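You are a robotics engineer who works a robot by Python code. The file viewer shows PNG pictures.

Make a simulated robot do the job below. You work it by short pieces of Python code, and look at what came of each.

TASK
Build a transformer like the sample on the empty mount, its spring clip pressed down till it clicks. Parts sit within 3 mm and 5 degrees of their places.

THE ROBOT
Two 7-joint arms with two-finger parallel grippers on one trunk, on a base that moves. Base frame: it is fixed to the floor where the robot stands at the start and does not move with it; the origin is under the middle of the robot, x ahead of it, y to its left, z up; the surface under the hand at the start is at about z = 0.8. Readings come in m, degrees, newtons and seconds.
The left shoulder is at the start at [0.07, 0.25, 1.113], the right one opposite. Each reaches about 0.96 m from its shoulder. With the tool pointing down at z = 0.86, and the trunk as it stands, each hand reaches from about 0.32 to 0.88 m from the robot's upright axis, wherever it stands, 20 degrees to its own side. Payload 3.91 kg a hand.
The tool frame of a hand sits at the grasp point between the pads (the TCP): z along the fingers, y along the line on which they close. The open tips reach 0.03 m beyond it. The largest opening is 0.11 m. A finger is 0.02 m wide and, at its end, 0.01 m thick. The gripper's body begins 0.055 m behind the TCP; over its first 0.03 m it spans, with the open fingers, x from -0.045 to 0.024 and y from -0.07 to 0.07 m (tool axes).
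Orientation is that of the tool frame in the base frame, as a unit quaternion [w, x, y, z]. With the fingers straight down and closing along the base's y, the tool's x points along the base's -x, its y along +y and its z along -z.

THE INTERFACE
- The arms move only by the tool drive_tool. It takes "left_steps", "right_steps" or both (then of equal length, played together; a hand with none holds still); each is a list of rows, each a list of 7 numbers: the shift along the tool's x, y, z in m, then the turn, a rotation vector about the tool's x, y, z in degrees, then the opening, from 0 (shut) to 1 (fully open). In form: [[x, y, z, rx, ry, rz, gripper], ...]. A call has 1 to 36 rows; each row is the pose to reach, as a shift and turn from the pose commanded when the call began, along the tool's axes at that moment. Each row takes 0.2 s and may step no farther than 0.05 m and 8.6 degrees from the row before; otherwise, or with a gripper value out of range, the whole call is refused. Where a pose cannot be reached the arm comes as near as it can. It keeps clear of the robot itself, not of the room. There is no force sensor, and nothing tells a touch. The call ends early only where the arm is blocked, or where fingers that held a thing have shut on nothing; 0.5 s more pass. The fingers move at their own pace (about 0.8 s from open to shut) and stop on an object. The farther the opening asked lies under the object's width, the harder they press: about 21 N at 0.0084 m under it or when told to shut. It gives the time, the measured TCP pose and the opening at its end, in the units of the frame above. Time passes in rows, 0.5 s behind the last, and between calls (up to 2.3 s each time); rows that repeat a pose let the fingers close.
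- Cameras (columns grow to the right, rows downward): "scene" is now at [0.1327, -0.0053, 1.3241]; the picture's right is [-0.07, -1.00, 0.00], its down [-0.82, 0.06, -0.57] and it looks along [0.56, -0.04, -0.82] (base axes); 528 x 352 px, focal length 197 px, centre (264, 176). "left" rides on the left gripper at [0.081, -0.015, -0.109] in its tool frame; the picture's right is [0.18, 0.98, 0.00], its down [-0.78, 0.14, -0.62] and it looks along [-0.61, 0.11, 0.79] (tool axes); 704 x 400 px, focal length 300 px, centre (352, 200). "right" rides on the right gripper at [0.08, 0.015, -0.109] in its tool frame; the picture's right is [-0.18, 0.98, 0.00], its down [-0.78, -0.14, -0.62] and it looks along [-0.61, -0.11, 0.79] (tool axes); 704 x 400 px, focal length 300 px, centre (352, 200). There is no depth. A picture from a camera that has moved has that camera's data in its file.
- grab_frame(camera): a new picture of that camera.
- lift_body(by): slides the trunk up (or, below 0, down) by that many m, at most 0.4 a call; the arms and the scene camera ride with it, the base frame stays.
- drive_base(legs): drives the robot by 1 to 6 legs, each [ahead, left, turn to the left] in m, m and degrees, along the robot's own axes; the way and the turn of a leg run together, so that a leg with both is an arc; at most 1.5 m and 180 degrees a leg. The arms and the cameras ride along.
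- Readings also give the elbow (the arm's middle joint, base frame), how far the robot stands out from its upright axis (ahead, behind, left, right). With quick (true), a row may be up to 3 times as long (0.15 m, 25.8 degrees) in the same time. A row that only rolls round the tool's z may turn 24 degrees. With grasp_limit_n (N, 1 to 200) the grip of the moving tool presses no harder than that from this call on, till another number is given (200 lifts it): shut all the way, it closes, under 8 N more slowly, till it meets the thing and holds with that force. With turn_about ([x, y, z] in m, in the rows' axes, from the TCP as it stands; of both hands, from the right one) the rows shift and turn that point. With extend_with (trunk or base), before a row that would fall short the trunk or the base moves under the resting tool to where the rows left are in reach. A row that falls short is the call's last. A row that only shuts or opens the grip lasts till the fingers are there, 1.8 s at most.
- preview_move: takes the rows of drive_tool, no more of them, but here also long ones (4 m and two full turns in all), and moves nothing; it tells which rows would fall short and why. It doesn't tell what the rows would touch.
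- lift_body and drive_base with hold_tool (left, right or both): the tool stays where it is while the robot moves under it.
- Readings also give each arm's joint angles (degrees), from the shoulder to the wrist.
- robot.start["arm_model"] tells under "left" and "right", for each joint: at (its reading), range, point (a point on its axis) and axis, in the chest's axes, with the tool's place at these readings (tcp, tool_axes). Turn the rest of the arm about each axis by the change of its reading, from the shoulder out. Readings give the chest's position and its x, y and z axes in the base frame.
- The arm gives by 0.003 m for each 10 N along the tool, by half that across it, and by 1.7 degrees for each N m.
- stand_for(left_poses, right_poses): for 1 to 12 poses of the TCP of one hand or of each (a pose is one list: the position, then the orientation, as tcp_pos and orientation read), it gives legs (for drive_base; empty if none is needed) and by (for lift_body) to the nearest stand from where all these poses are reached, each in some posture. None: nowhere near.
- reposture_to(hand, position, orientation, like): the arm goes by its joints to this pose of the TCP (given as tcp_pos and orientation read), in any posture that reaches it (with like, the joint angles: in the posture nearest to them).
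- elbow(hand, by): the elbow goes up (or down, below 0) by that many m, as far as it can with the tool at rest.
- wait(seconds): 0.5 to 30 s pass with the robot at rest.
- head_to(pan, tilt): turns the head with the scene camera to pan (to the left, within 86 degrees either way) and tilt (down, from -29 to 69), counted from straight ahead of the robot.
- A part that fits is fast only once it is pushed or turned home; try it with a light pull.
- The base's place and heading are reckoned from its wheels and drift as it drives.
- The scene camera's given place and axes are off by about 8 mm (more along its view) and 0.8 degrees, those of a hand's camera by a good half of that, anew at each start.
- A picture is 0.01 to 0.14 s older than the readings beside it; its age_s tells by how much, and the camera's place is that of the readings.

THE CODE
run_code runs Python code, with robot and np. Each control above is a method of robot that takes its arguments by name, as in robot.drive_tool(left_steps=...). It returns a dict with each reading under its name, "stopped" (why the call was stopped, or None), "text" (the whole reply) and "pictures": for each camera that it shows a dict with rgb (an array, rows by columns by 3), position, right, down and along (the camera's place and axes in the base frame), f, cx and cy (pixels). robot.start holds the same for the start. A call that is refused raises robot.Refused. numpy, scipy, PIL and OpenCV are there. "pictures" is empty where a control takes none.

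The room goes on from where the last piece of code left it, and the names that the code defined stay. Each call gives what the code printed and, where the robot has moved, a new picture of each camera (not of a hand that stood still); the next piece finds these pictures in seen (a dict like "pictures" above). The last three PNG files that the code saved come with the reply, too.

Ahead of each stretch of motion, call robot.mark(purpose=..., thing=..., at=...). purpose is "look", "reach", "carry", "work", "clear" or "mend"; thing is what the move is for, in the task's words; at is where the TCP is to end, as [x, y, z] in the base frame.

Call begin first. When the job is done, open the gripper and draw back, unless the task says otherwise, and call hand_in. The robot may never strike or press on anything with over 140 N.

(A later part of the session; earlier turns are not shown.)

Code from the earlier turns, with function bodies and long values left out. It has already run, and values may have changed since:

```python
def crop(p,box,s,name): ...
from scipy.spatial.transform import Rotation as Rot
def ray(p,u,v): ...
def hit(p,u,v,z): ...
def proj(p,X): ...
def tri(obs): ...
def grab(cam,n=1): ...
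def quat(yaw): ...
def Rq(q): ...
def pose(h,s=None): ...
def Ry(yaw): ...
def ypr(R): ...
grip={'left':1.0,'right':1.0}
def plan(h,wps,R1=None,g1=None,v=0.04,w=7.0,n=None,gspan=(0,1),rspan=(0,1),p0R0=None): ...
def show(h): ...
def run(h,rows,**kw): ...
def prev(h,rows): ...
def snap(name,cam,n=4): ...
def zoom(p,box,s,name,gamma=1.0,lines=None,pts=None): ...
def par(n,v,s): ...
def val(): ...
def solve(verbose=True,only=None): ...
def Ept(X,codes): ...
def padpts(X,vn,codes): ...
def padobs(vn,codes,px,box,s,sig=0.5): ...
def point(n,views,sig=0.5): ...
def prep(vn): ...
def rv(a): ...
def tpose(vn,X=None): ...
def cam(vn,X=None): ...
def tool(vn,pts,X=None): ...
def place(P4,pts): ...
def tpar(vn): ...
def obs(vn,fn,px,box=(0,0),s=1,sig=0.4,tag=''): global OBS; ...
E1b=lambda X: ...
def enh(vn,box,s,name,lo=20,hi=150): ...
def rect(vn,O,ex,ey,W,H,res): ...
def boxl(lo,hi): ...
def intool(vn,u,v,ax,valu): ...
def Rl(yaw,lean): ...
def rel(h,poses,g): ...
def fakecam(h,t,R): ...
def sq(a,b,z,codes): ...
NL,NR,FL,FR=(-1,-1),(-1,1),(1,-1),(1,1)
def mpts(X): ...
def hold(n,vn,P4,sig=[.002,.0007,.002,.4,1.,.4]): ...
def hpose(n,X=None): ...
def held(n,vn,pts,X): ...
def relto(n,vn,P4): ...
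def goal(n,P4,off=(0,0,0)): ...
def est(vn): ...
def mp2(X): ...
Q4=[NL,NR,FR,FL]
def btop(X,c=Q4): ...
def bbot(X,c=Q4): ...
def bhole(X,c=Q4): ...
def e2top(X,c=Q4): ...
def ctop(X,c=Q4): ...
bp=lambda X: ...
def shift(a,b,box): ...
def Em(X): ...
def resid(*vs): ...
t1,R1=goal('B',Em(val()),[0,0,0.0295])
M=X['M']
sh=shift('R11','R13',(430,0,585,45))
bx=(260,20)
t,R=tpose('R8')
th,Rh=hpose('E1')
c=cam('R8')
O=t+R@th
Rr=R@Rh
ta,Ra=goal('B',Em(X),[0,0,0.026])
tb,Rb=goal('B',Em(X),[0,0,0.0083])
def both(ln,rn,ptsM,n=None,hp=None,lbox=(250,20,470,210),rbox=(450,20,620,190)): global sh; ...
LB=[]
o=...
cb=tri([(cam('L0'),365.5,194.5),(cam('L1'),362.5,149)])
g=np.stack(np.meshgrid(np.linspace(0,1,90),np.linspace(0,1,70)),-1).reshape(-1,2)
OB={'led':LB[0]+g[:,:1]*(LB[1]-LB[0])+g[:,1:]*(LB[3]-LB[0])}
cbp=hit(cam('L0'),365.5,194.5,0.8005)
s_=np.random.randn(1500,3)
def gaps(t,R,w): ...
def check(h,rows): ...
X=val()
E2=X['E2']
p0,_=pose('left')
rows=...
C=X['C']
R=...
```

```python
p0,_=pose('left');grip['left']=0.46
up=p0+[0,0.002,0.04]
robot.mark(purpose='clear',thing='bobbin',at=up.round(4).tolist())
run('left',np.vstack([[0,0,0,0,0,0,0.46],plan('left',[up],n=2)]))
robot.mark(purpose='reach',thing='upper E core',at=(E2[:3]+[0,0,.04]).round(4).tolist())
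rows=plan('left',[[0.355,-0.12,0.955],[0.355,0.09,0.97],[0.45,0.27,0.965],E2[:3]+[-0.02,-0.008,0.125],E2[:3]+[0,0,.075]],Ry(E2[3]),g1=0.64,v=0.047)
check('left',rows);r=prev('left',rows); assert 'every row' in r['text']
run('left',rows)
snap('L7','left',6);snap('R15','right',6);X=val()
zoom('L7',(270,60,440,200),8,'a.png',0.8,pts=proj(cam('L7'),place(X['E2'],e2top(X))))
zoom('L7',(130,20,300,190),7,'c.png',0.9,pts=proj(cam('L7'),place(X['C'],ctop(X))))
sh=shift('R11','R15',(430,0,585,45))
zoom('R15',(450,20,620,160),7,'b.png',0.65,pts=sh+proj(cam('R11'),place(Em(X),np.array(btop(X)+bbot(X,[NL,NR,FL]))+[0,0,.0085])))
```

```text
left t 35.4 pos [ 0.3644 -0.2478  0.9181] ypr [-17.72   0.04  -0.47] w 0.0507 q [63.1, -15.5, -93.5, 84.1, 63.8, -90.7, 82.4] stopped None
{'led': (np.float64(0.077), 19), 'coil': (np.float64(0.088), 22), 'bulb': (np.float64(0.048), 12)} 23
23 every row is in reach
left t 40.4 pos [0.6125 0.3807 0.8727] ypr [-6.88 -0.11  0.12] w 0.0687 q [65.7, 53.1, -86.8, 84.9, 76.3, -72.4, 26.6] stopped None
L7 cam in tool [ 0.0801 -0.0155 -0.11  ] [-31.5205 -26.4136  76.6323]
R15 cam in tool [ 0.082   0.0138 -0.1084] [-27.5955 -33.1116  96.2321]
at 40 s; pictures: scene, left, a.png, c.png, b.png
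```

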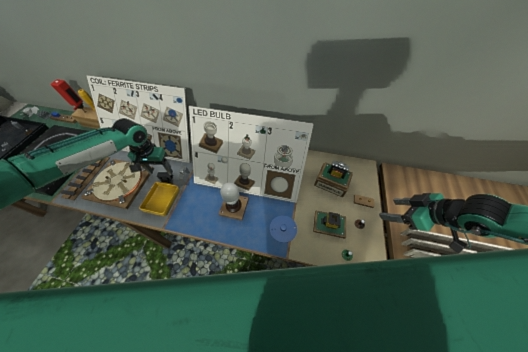

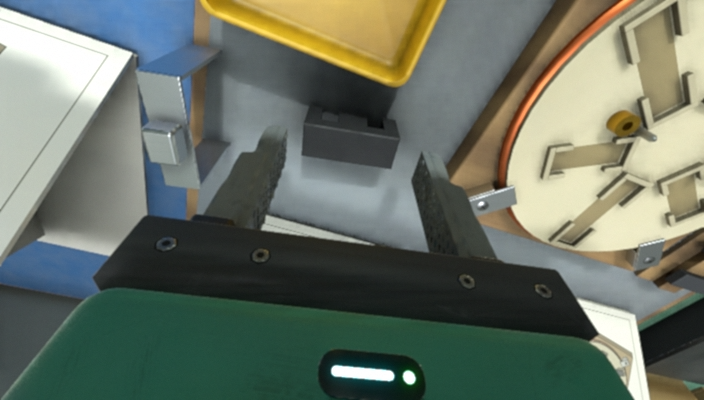

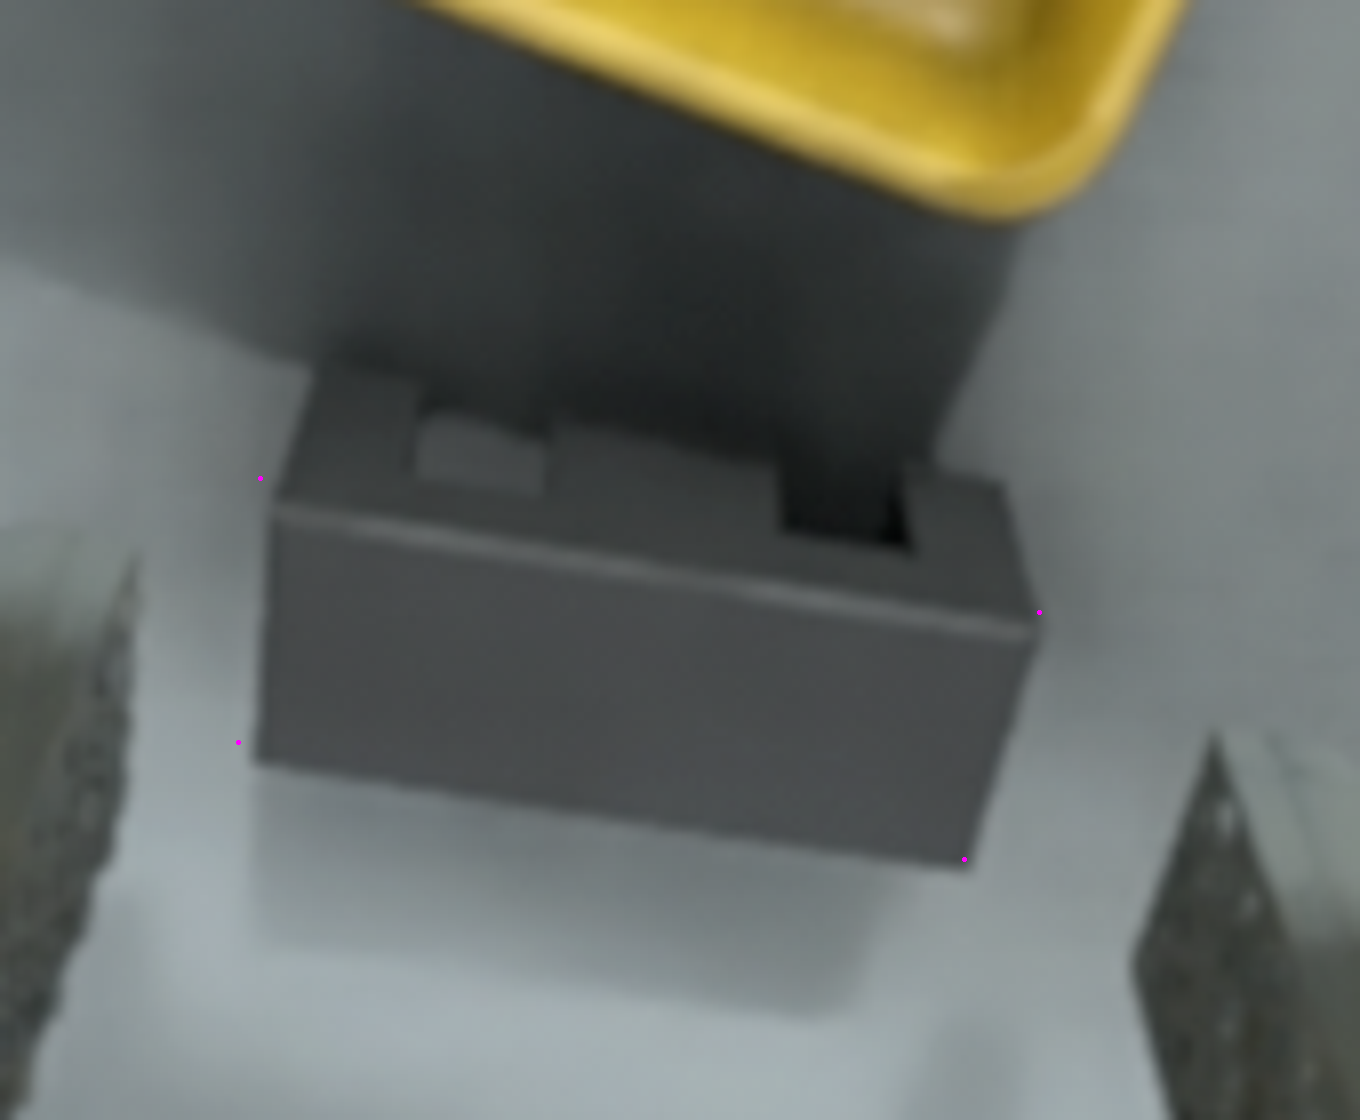

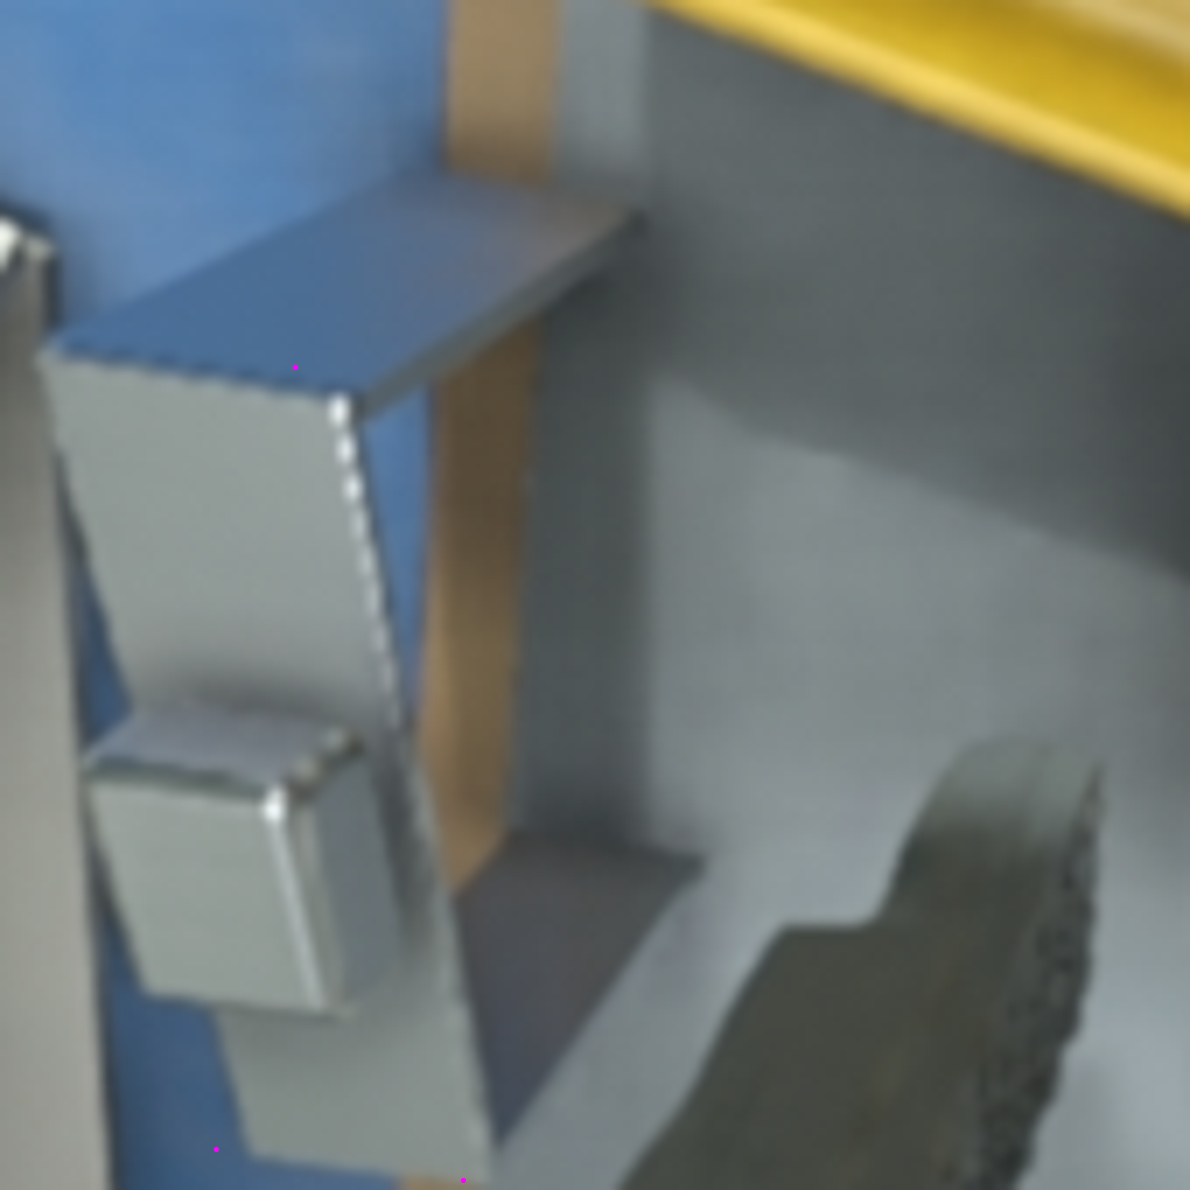

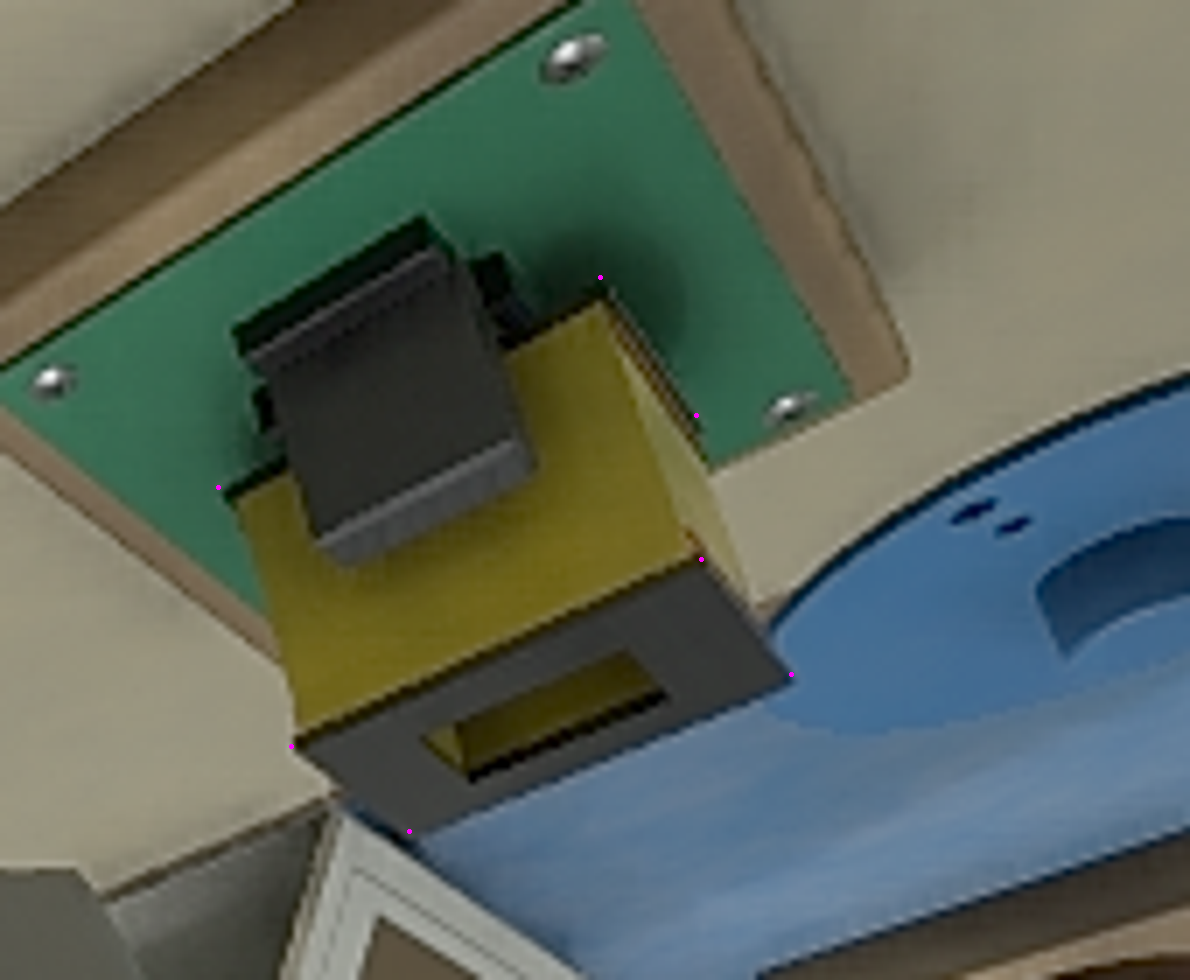

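```python
def e2p(X):
    L,T,H,C_,O=X['Ed'];h=X['Ht'][0]/2
    return sq(T/2,L/2,h-.001,[NL,NR])+sq(T/2,L/2,h-.001,[FR,FL])+sq(T/2,L/2,.0012,[NL,NR])+[[-T/2,y,h-.0084] for y in(-L/2+O,-C_/2,C_/2,L/2-O)]
bx=(270,60)
obs('L7',lambda X:place(X['E2'],e2p(X)),[(272,497),(1042,627),(971,872),(254,763),(318,362),(1004,482),(412,478),(543,497),(780,533),(913,553)],bx,8,tag='E2')
padobs('L7',[(1,1),(-1,1)],[(1217,727),(1129,965)],bx,8,0.6)
par('Cl',[.052,.002],[.005,.001])
obs('L7',lambda X:place(X['C'],ctop(X)+sq(X['Cd'][0],X['Cd'][1],-X['Cl'][0],[NL,FL])+sq(X['Cd'][0],X['Cd'][1]-X['Cl'][1],-X['Cl'][0],[NR,FR])+sq(*X['Cd'][3:5],X['Cd'][5]-X['Cd'][2],Q4)),[(350,398),(497,1184),(250,1154),(36,352),(640,208),(435,162),(708,860),(510,833),(292,790),(338,1017),(143,995),(80,768)],(130,20),7,0.7,tag='C')
par('Bm',[0,0,0,.0085],[.0005,.0005,1,.0005])
def Bm(X): return np.r_[place(Em(X),[[X['Bm'][0],X['Bm'][1],X['Bm'][3]]])[0],Em(X)[3]+X['Bm'][2]]
obs('R11',lambda X:place(Bm(X),btop(X)+bhole(X)+bbot(X,[NL,FL])),np.array([(704,562),(795,680),(412,838),(293,750),(628,651),(668,697),(473,785),(419,738),(601,281),(218,491)])-sh*7,(450,20),7,tag='Bm')
solve(False);X=val();E2=X['E2'];resid('L7','R11')
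for k in('E2','C','Cd','Cl','Ht','Bm','Em','c_left','v_L7'):print(k,X[k])
t0,R0_=est('L7');tg=E2[:3]+[0,0,.040];print(tg-t0);assert np.abs((tg-t0)[:2]).max()<0.006
rows=plan('left',[t0+(tg-t0)*[.85,.85,.5],tg],Ry(E2[3]),n=3,p0R0=(t0,R0_))
rows=np.vstack([rows,rows[-1],np.r_[rows[-1,:6],0.35]])
run('left',rows,grasp_limit_n=15)
snap('L8','left',6)
zoom('L8',(270,80,440,220),8,'a.png',0.7,pts=proj(cam('L8'),place(X['E2'],e2p(X))))
```

```text
[('R11', 'ms', 0.26), ('R11', 'md', 0.32), ('R11', 'led', 0.49), ('R11', 'Em', 0.44), ('R11', 'B4', 0.3), ('R11', 'B5', 0.16), ('L7', 'E2', 0.47), ('L7', 'pad', 0.25), ('L7', 'C', 0.79), ('R11', 'Bm', 0.39)]
E2 [ 0.6158  0.3785  0.8001 -6.437 ]
C [  0.6024   0.2924   0.852  -96.1165]
Cd [0.009  0.0299 0.0568 0.0063 0.0084 0.0673]
Cl [0.0518 0.0011]
Ht [0.054]
Bm [-0.0001  0.0001  0.003   0.0091]
Em [-0.0003 -0.0001 -0.0426]
c_left [ 0.0011  0.0016 -0.0001 -0.2194 -0.4074 -0.2891]
v_L7 [-0.0006 -0.0002 -0.0001  0.0167  0.0248 -0.0063]
[ 0.0036 -0.0016 -0.0326]
left t 42.7 pos [0.6154 0.3789 0.8421] ypr [-5.84 -0.01 -0.23] w 0.0547 q [63.3, 50.9, -86.7, 81.1, 75.8, -69.9, 26.1] stopped None
L8 cam in tool [ 0.0802 -0.0149 -0.1092] [-31.4182 -26.4552  76.8414]
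at 43 s; pictures: scene, left, a.png
```

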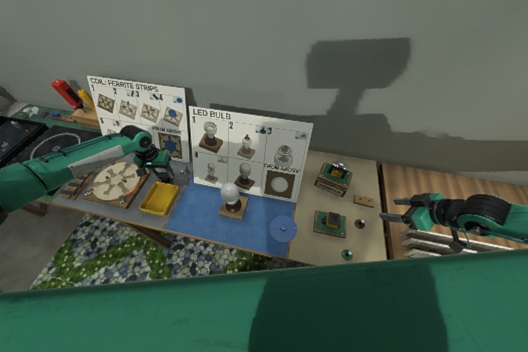

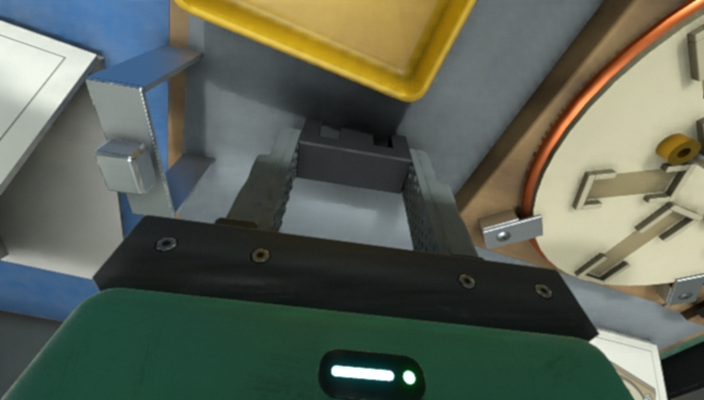

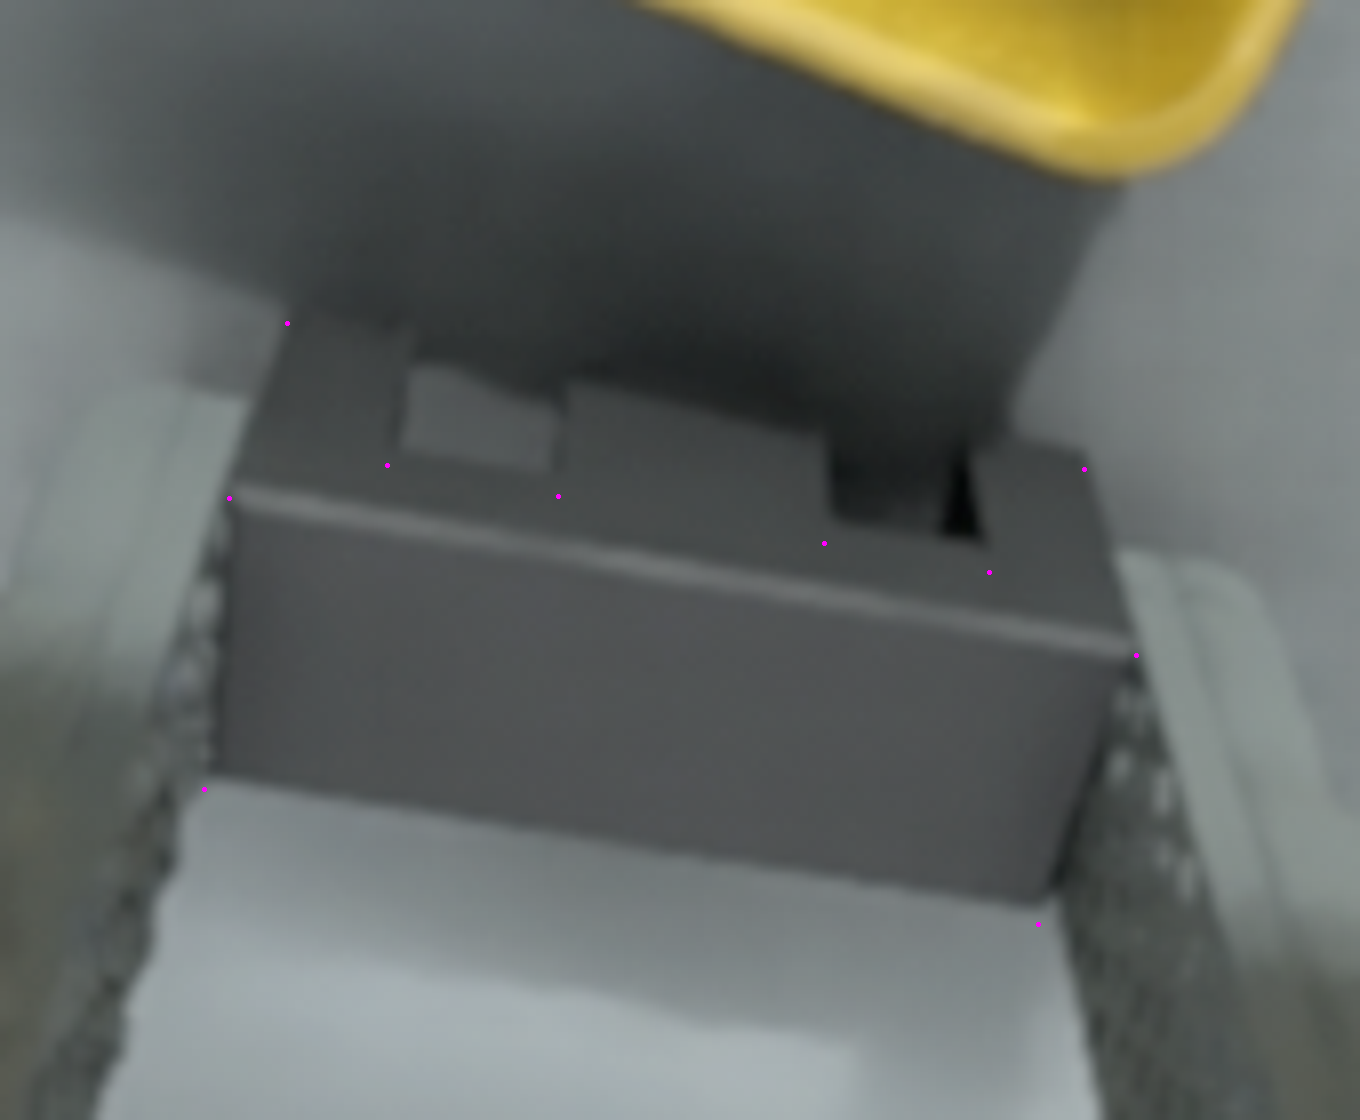

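```python
hold('E2','L8',E2,[.002,.001,.002,.5,.8,.6])
pxE=[(229,483),(1139,640),(1046,908),(208,775),(292,303),(1086,451),(398,449),(553,473),(832,517),(988,544)]
obs('L8',lambda X:held('E2','L8',e2p(X),X),pxE,(270,80),8,tag='held')
solve(False,only=['h_E2','v_L8']);X=val();print(X['h_E2'],hpose('E2')[0])
tE,RE=goal('E2',Em(X),[0,0,0.027]);t1,R1=goal('E2',Em(X),[0,0,0.054])
robot.mark(purpose='carry',thing='upper E core',at=tE.round(4).tolist())
p0,R0_=est('L8')
rows=plan('left',[p0+[-0.003,-0.001,0.04],p0+[-0.025,-0.008,0.09],[0.45,0.27,0.965],[0.355,0.09,0.97],[0.352,-0.12,0.96],t1+[0,0.015,0.022],t1],R1,v=0.047,rspan=(0.05,0.9),p0R0=(p0,R0_))
check('left',rows);r=prev('left',rows); assert 'every row' in r['text']
run('left',rows)
def e2side(X):
    L,T,H,C_,O=X['Ed'];h=X['Ht'][0]/2
    return sq(T/2,L/2,.0012,[NL,FL,NR])+sq(T/2,L/2,h-.001,[NL,FL,NR])
both('L9','R16',np.array(e2side(X))+[0,0,.054],'E2',e2p,rbox=(450,40,620,210))
```

```text
[-0.0012  0.     -0.0006  0.0488  0.2578  0.2671] [0.0009 0.     0.0423]
{'led': (np.float64(0.08), 0), 'coil': (np.float64(0.083), 0), 'bulb': (np.float64(0.048), 13)} 24
24 every row is in reach
left t 48.1 pos [ 0.3608 -0.2505  0.9127] ypr [-17.02  -0.26  -0.19] w 0.0547 q [62.4, -15.9, -93.9, 83.5, 62.9, -90.6, 83.0] stopped None
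L9 cam in tool [ 0.0804 -0.0143 -0.1089] [-31.5004 -26.3137  76.6953]
R16 cam in tool [ 0.0813  0.0142 -0.1106] [-27.7463 -32.9855  96.2041]
shift [-0.2019  0.6121]
at 48 s; pictures: scene, left, a.png, b.png
```

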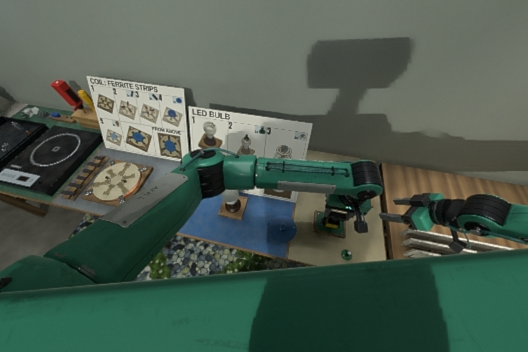

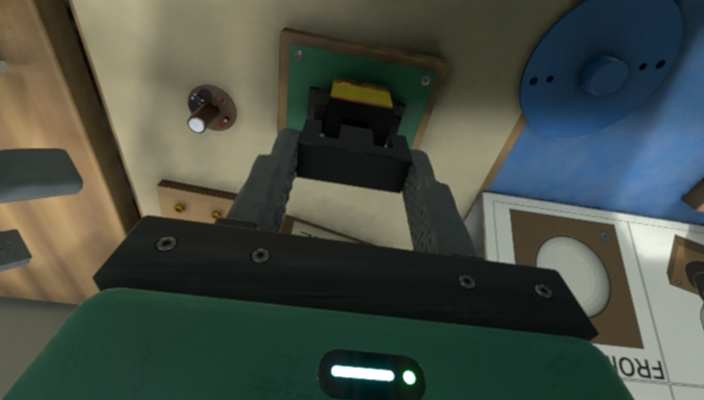

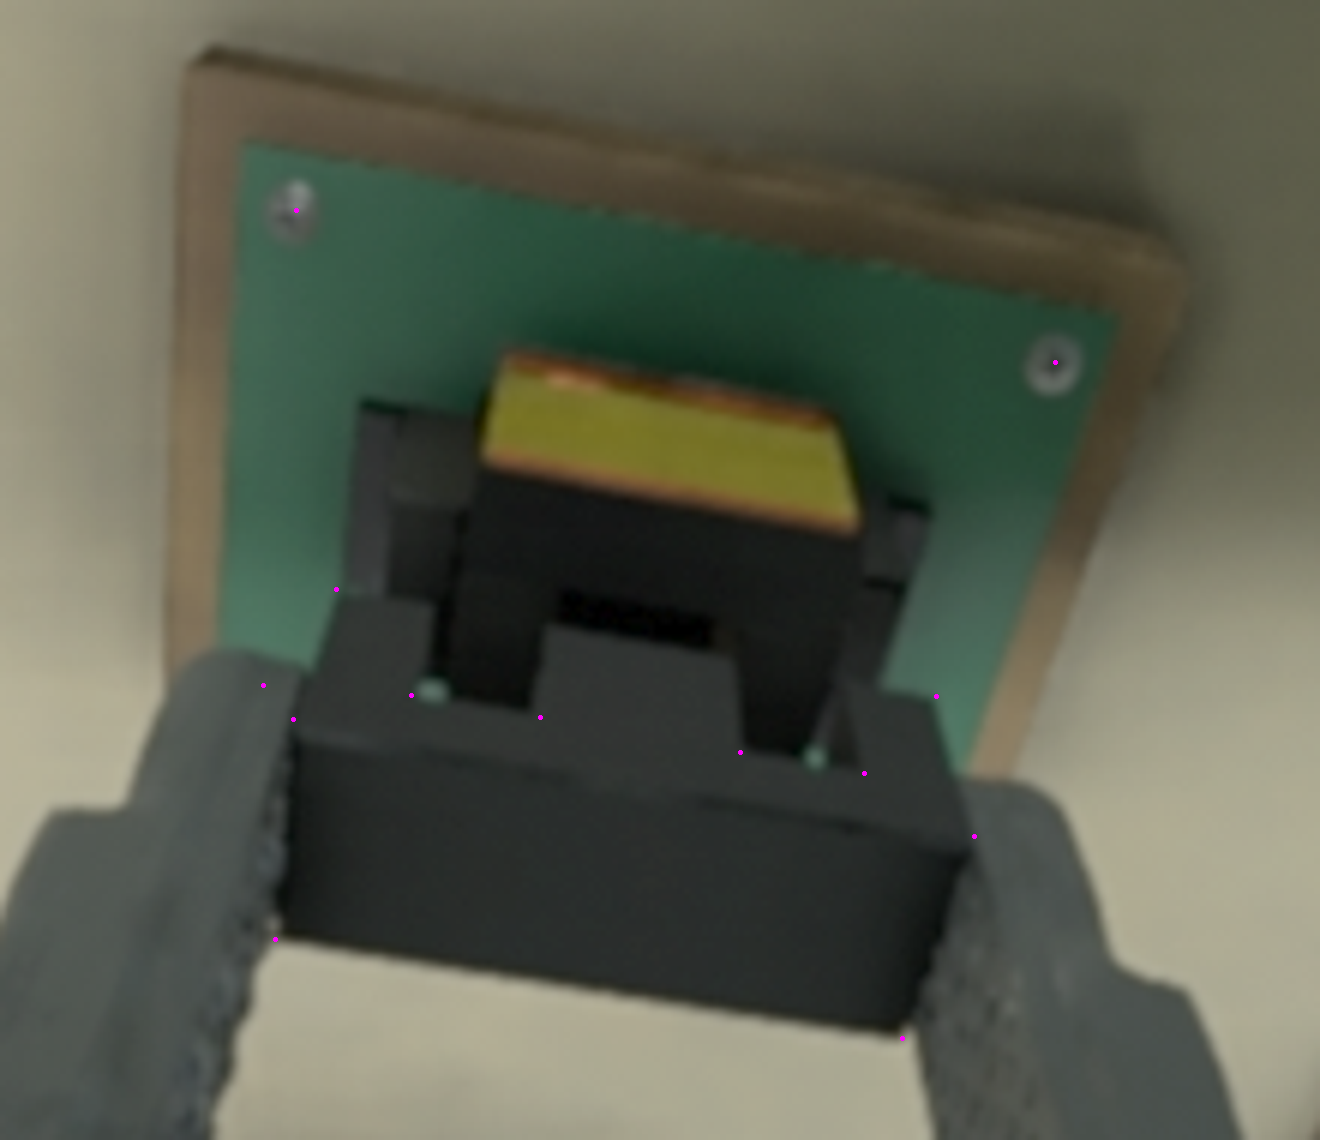

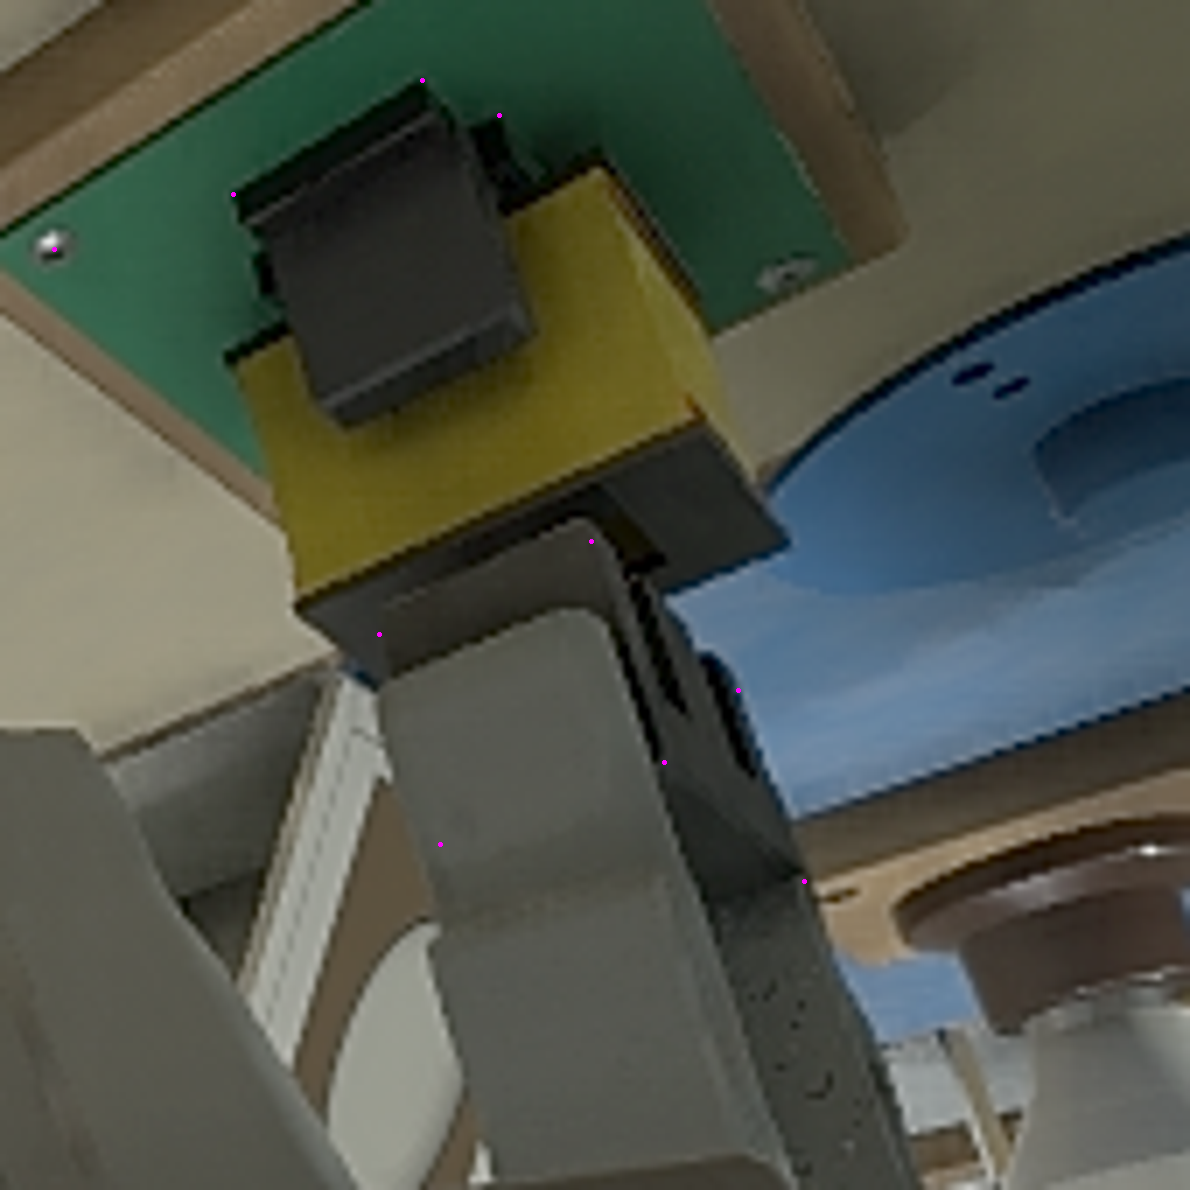

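```python
bx=(250,20)
obs('L9',lambda X:np.vstack([place(X['M'],sq(*X['scr'],[NL,NR])+sq(*X['pcb'],0,[NL,NR])+[mpts(X)[i] for i in(4,7)]),place(Bm(X),bbot(X,[NL,NR])+btop(X,[NL,NR])+bhole(X,[NL]))]),[(294,212),(1053,364),(243,143),(1119,318),(361,398),(931,503),(506,343),(836,403),(478,468),(866,538),(560,589)],bx,6,0.5,tag='ms')
obs('L9',lambda X:X['p_led'][None],[(196,125)],sig=0.8,tag='led')
obs('R11',lambda X:held('E2','L9',np.array(e2side(X))[[0,1,2,3,5]],X),np.array([(596,528),(383,622),(738,678),(668,752),(805,872)])-sh*7,(450,40),7,0.6,tag='E9')
solve(False);X=val();resid('L9','R11','L8');o,a_=relto('E2','L9',Em(X));print(X['Bm'],X['h_E2'])
zoom('R16',(485,100,585,190),12,'b.png',0.45,pts=sh+proj(cam('R11'),held('E2','L9',e2side(X),X)))
```

```text
[('R11', 'ms', 0.26), ('R11', 'md', 0.33), ('R11', 'led', 0.47), ('R11', 'Em', 0.45), ('R11', 'B4', 0.31), ('R11', 'B5', 0.17), ('R11', 'Bm', 0.4), ('L8', 'held', 0.53), ('L9', 'ms', 0.38), ('L9', 'led', 0.61), ('R11', 'E9', 0.21)]
E2 L9 offset mm [-0.78 -1.19 53.26] deg [-0.04  0.08 -0.14]
[-0.0001  0.0001  0.0999  0.009 ] [-0.0012 -0.     -0.0006 -0.1417  0.3071  0.1048]
at 48 s; pictures: b.png
```

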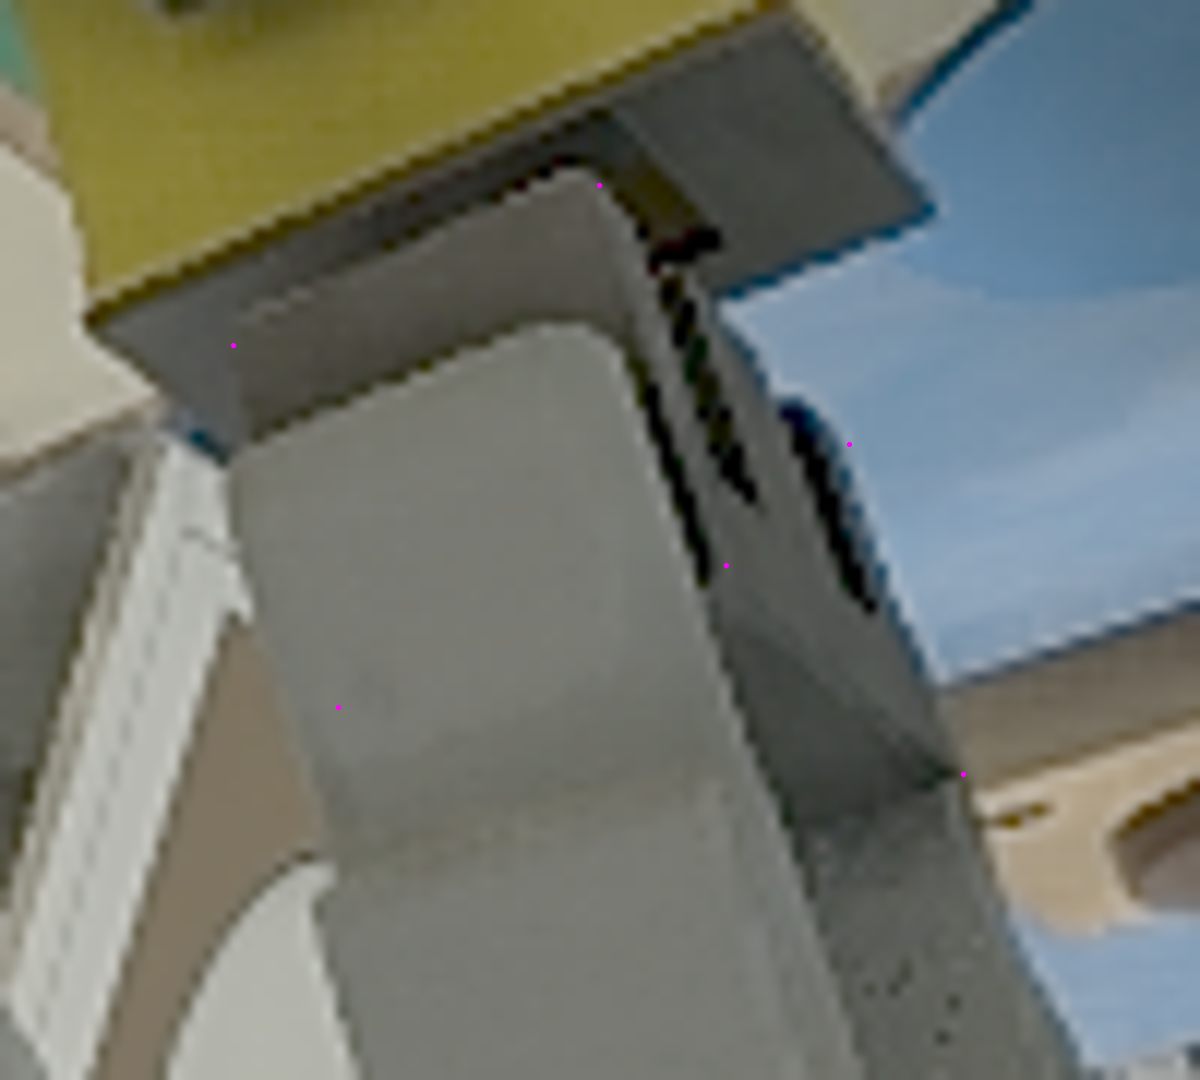

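```python
X=val();p0,R0_=est('L9')
def rowsto(vn,n,P4,offs,g):
    p0,R0_=est(vn);out=[]
    for off in offs:
        t,R=goal(n,P4,off);out.append(np.r_[R0_.inv().apply(t-p0),(R0_.inv()*R).as_rotvec(degrees=True),g])
    return np.array(out)
rows=rowsto('L9','E2',Em(X),[[0,0,z] for z in(.0505,.047,.043,.037,.031,.0266)],grip['left'])
run('left',rows)
both('L10','R17',np.array(e2side(X))+[0,0,.027],'E2',e2p)
```

```text
left t 49.9 pos [ 0.3606 -0.2495  0.8853] ypr [-17.02  -0.49  -0.16] w 0.0547 q [60.5, -15.7, -95.7, 81.9, 60.9, -88.5, 82.2] stopped None
L10 cam in tool [ 0.081  -0.014  -0.1089] [-31.5429 -26.4517  76.666 ]
R17 cam in tool [ 0.0813  0.0142 -0.1106] [-27.7521 -32.9873  96.2079]
shift [-0.2692  0.7884]
at 50 s; pictures: scene, left, a.png, b.png
```

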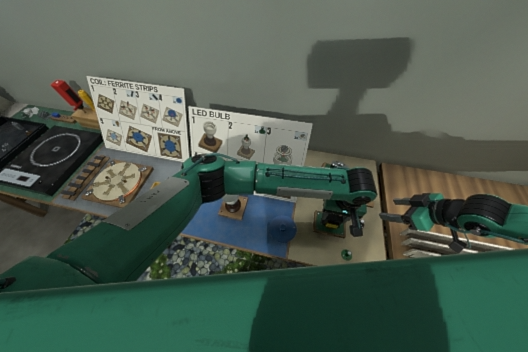

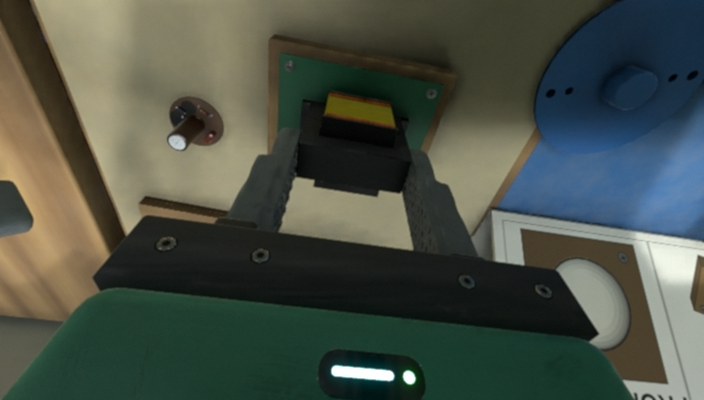

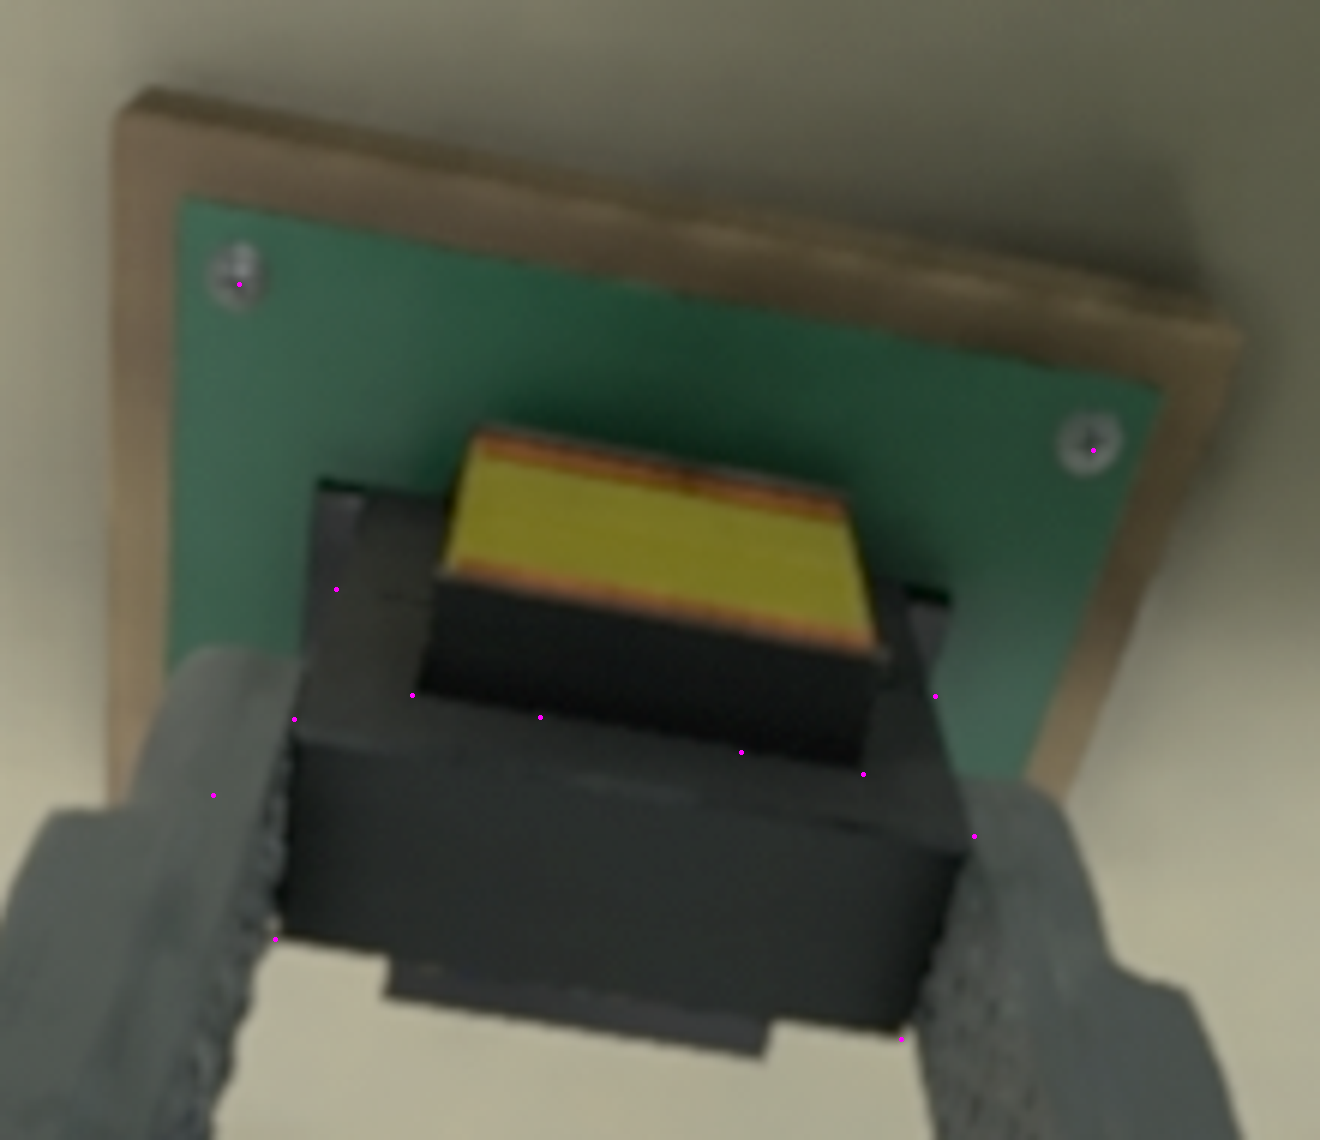

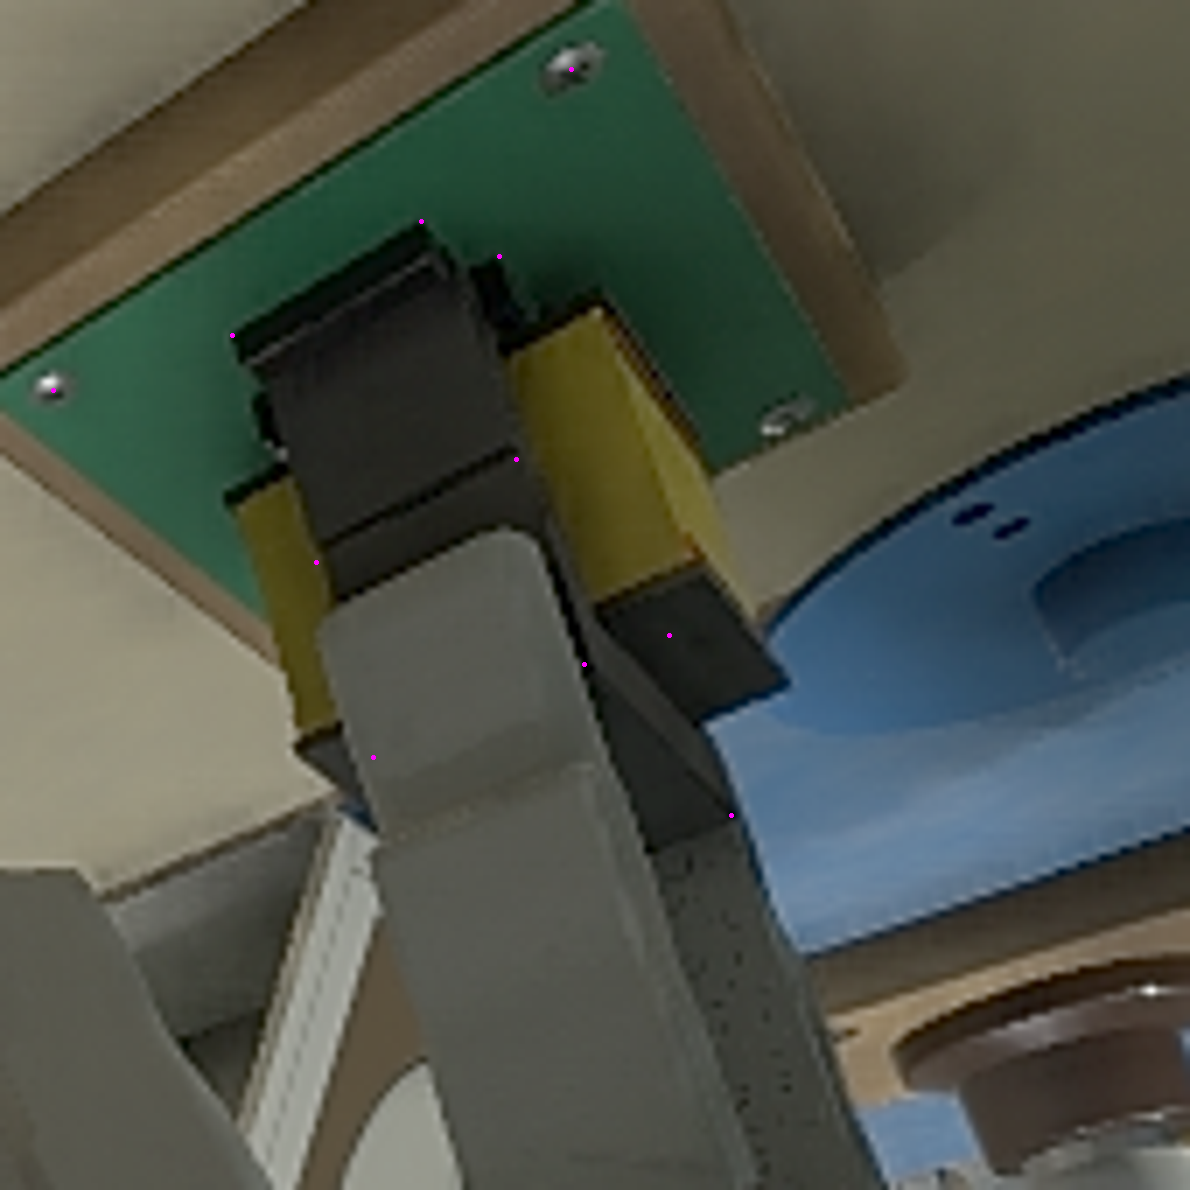

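```python
zoom('L8',(70,30,230,230),6,'a.png',0.9,pts=proj(cam('L8'),place(val()['C'],ctop(val()))))
# left edge of the LED board: intersect the view planes
pl=[]
for vn,p1,p2 in [('L7',(137,58),(0,264)),('L8',(102,60),(0,198)),('L0',(358.4,137.6),(331.5,238)),('L1',(358,96.5),(313,238)),('S0',(179.7,157),(168.5,52))]:
    c=cam(vn);n_=np.cross(ray(c,*p1),ray(c,*p2));n_/=np.linalg.norm(n_);pl.append((n_,n_@c['position']))
for z in(0.81,0.94,1.0):
    A=np.array([n[:2] for n,d in pl]);b=np.array([d-n[2]*z for n,d in pl]);s=np.linalg.lstsq(A,b,rcond=None)[0]
    print(z,s,A@s-b,LB[0]+(LB[3]-LB[0])*(z-LB[0][2])/(LB[3][2]-LB[0][2]))
C=val()['C'];p0,R0_=pose('left')
wp=[[0.355,-0.12,0.96],[0.355,0.09,0.97],[0.45,0.28,0.97],C[:3]+[-0.02,0.018,0.095],C[:3]+[0,0.002,.056]]
grip_keep=grip['left'];grip['left']=0.62
rows=plan('left',[p0+[0,0,.035]]+wp,Ry(C[3]),g1=0.3,v=0.047,rspan=(0.1,0.9));grip['left']=grip_keep
check('left',rows);prev('left',rows)
```

```text
0.81 [0.5828 0.2562] [ 0.0005  0.0004  0.0001 -0.0022  0.0016] [0.5716 0.2558 0.81  ]
0.94 [0.6517 0.2349] [ 0.      0.0009  0.0018 -0.0037  0.0014] [0.6409 0.2347 0.94  ]
1.0 [0.6835 0.2251] [-0.0002  0.0011  0.0025 -0.0043  0.0012] [0.6728 0.2249 1.    ]
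{'led': (np.float64(0.016), 23), 'coil': (np.float64(0.081), 23), 'bulb': (np.float64(0.03), 11)} 24
24 every row is in reach
at 50 s; pictures: scene, a.png
```

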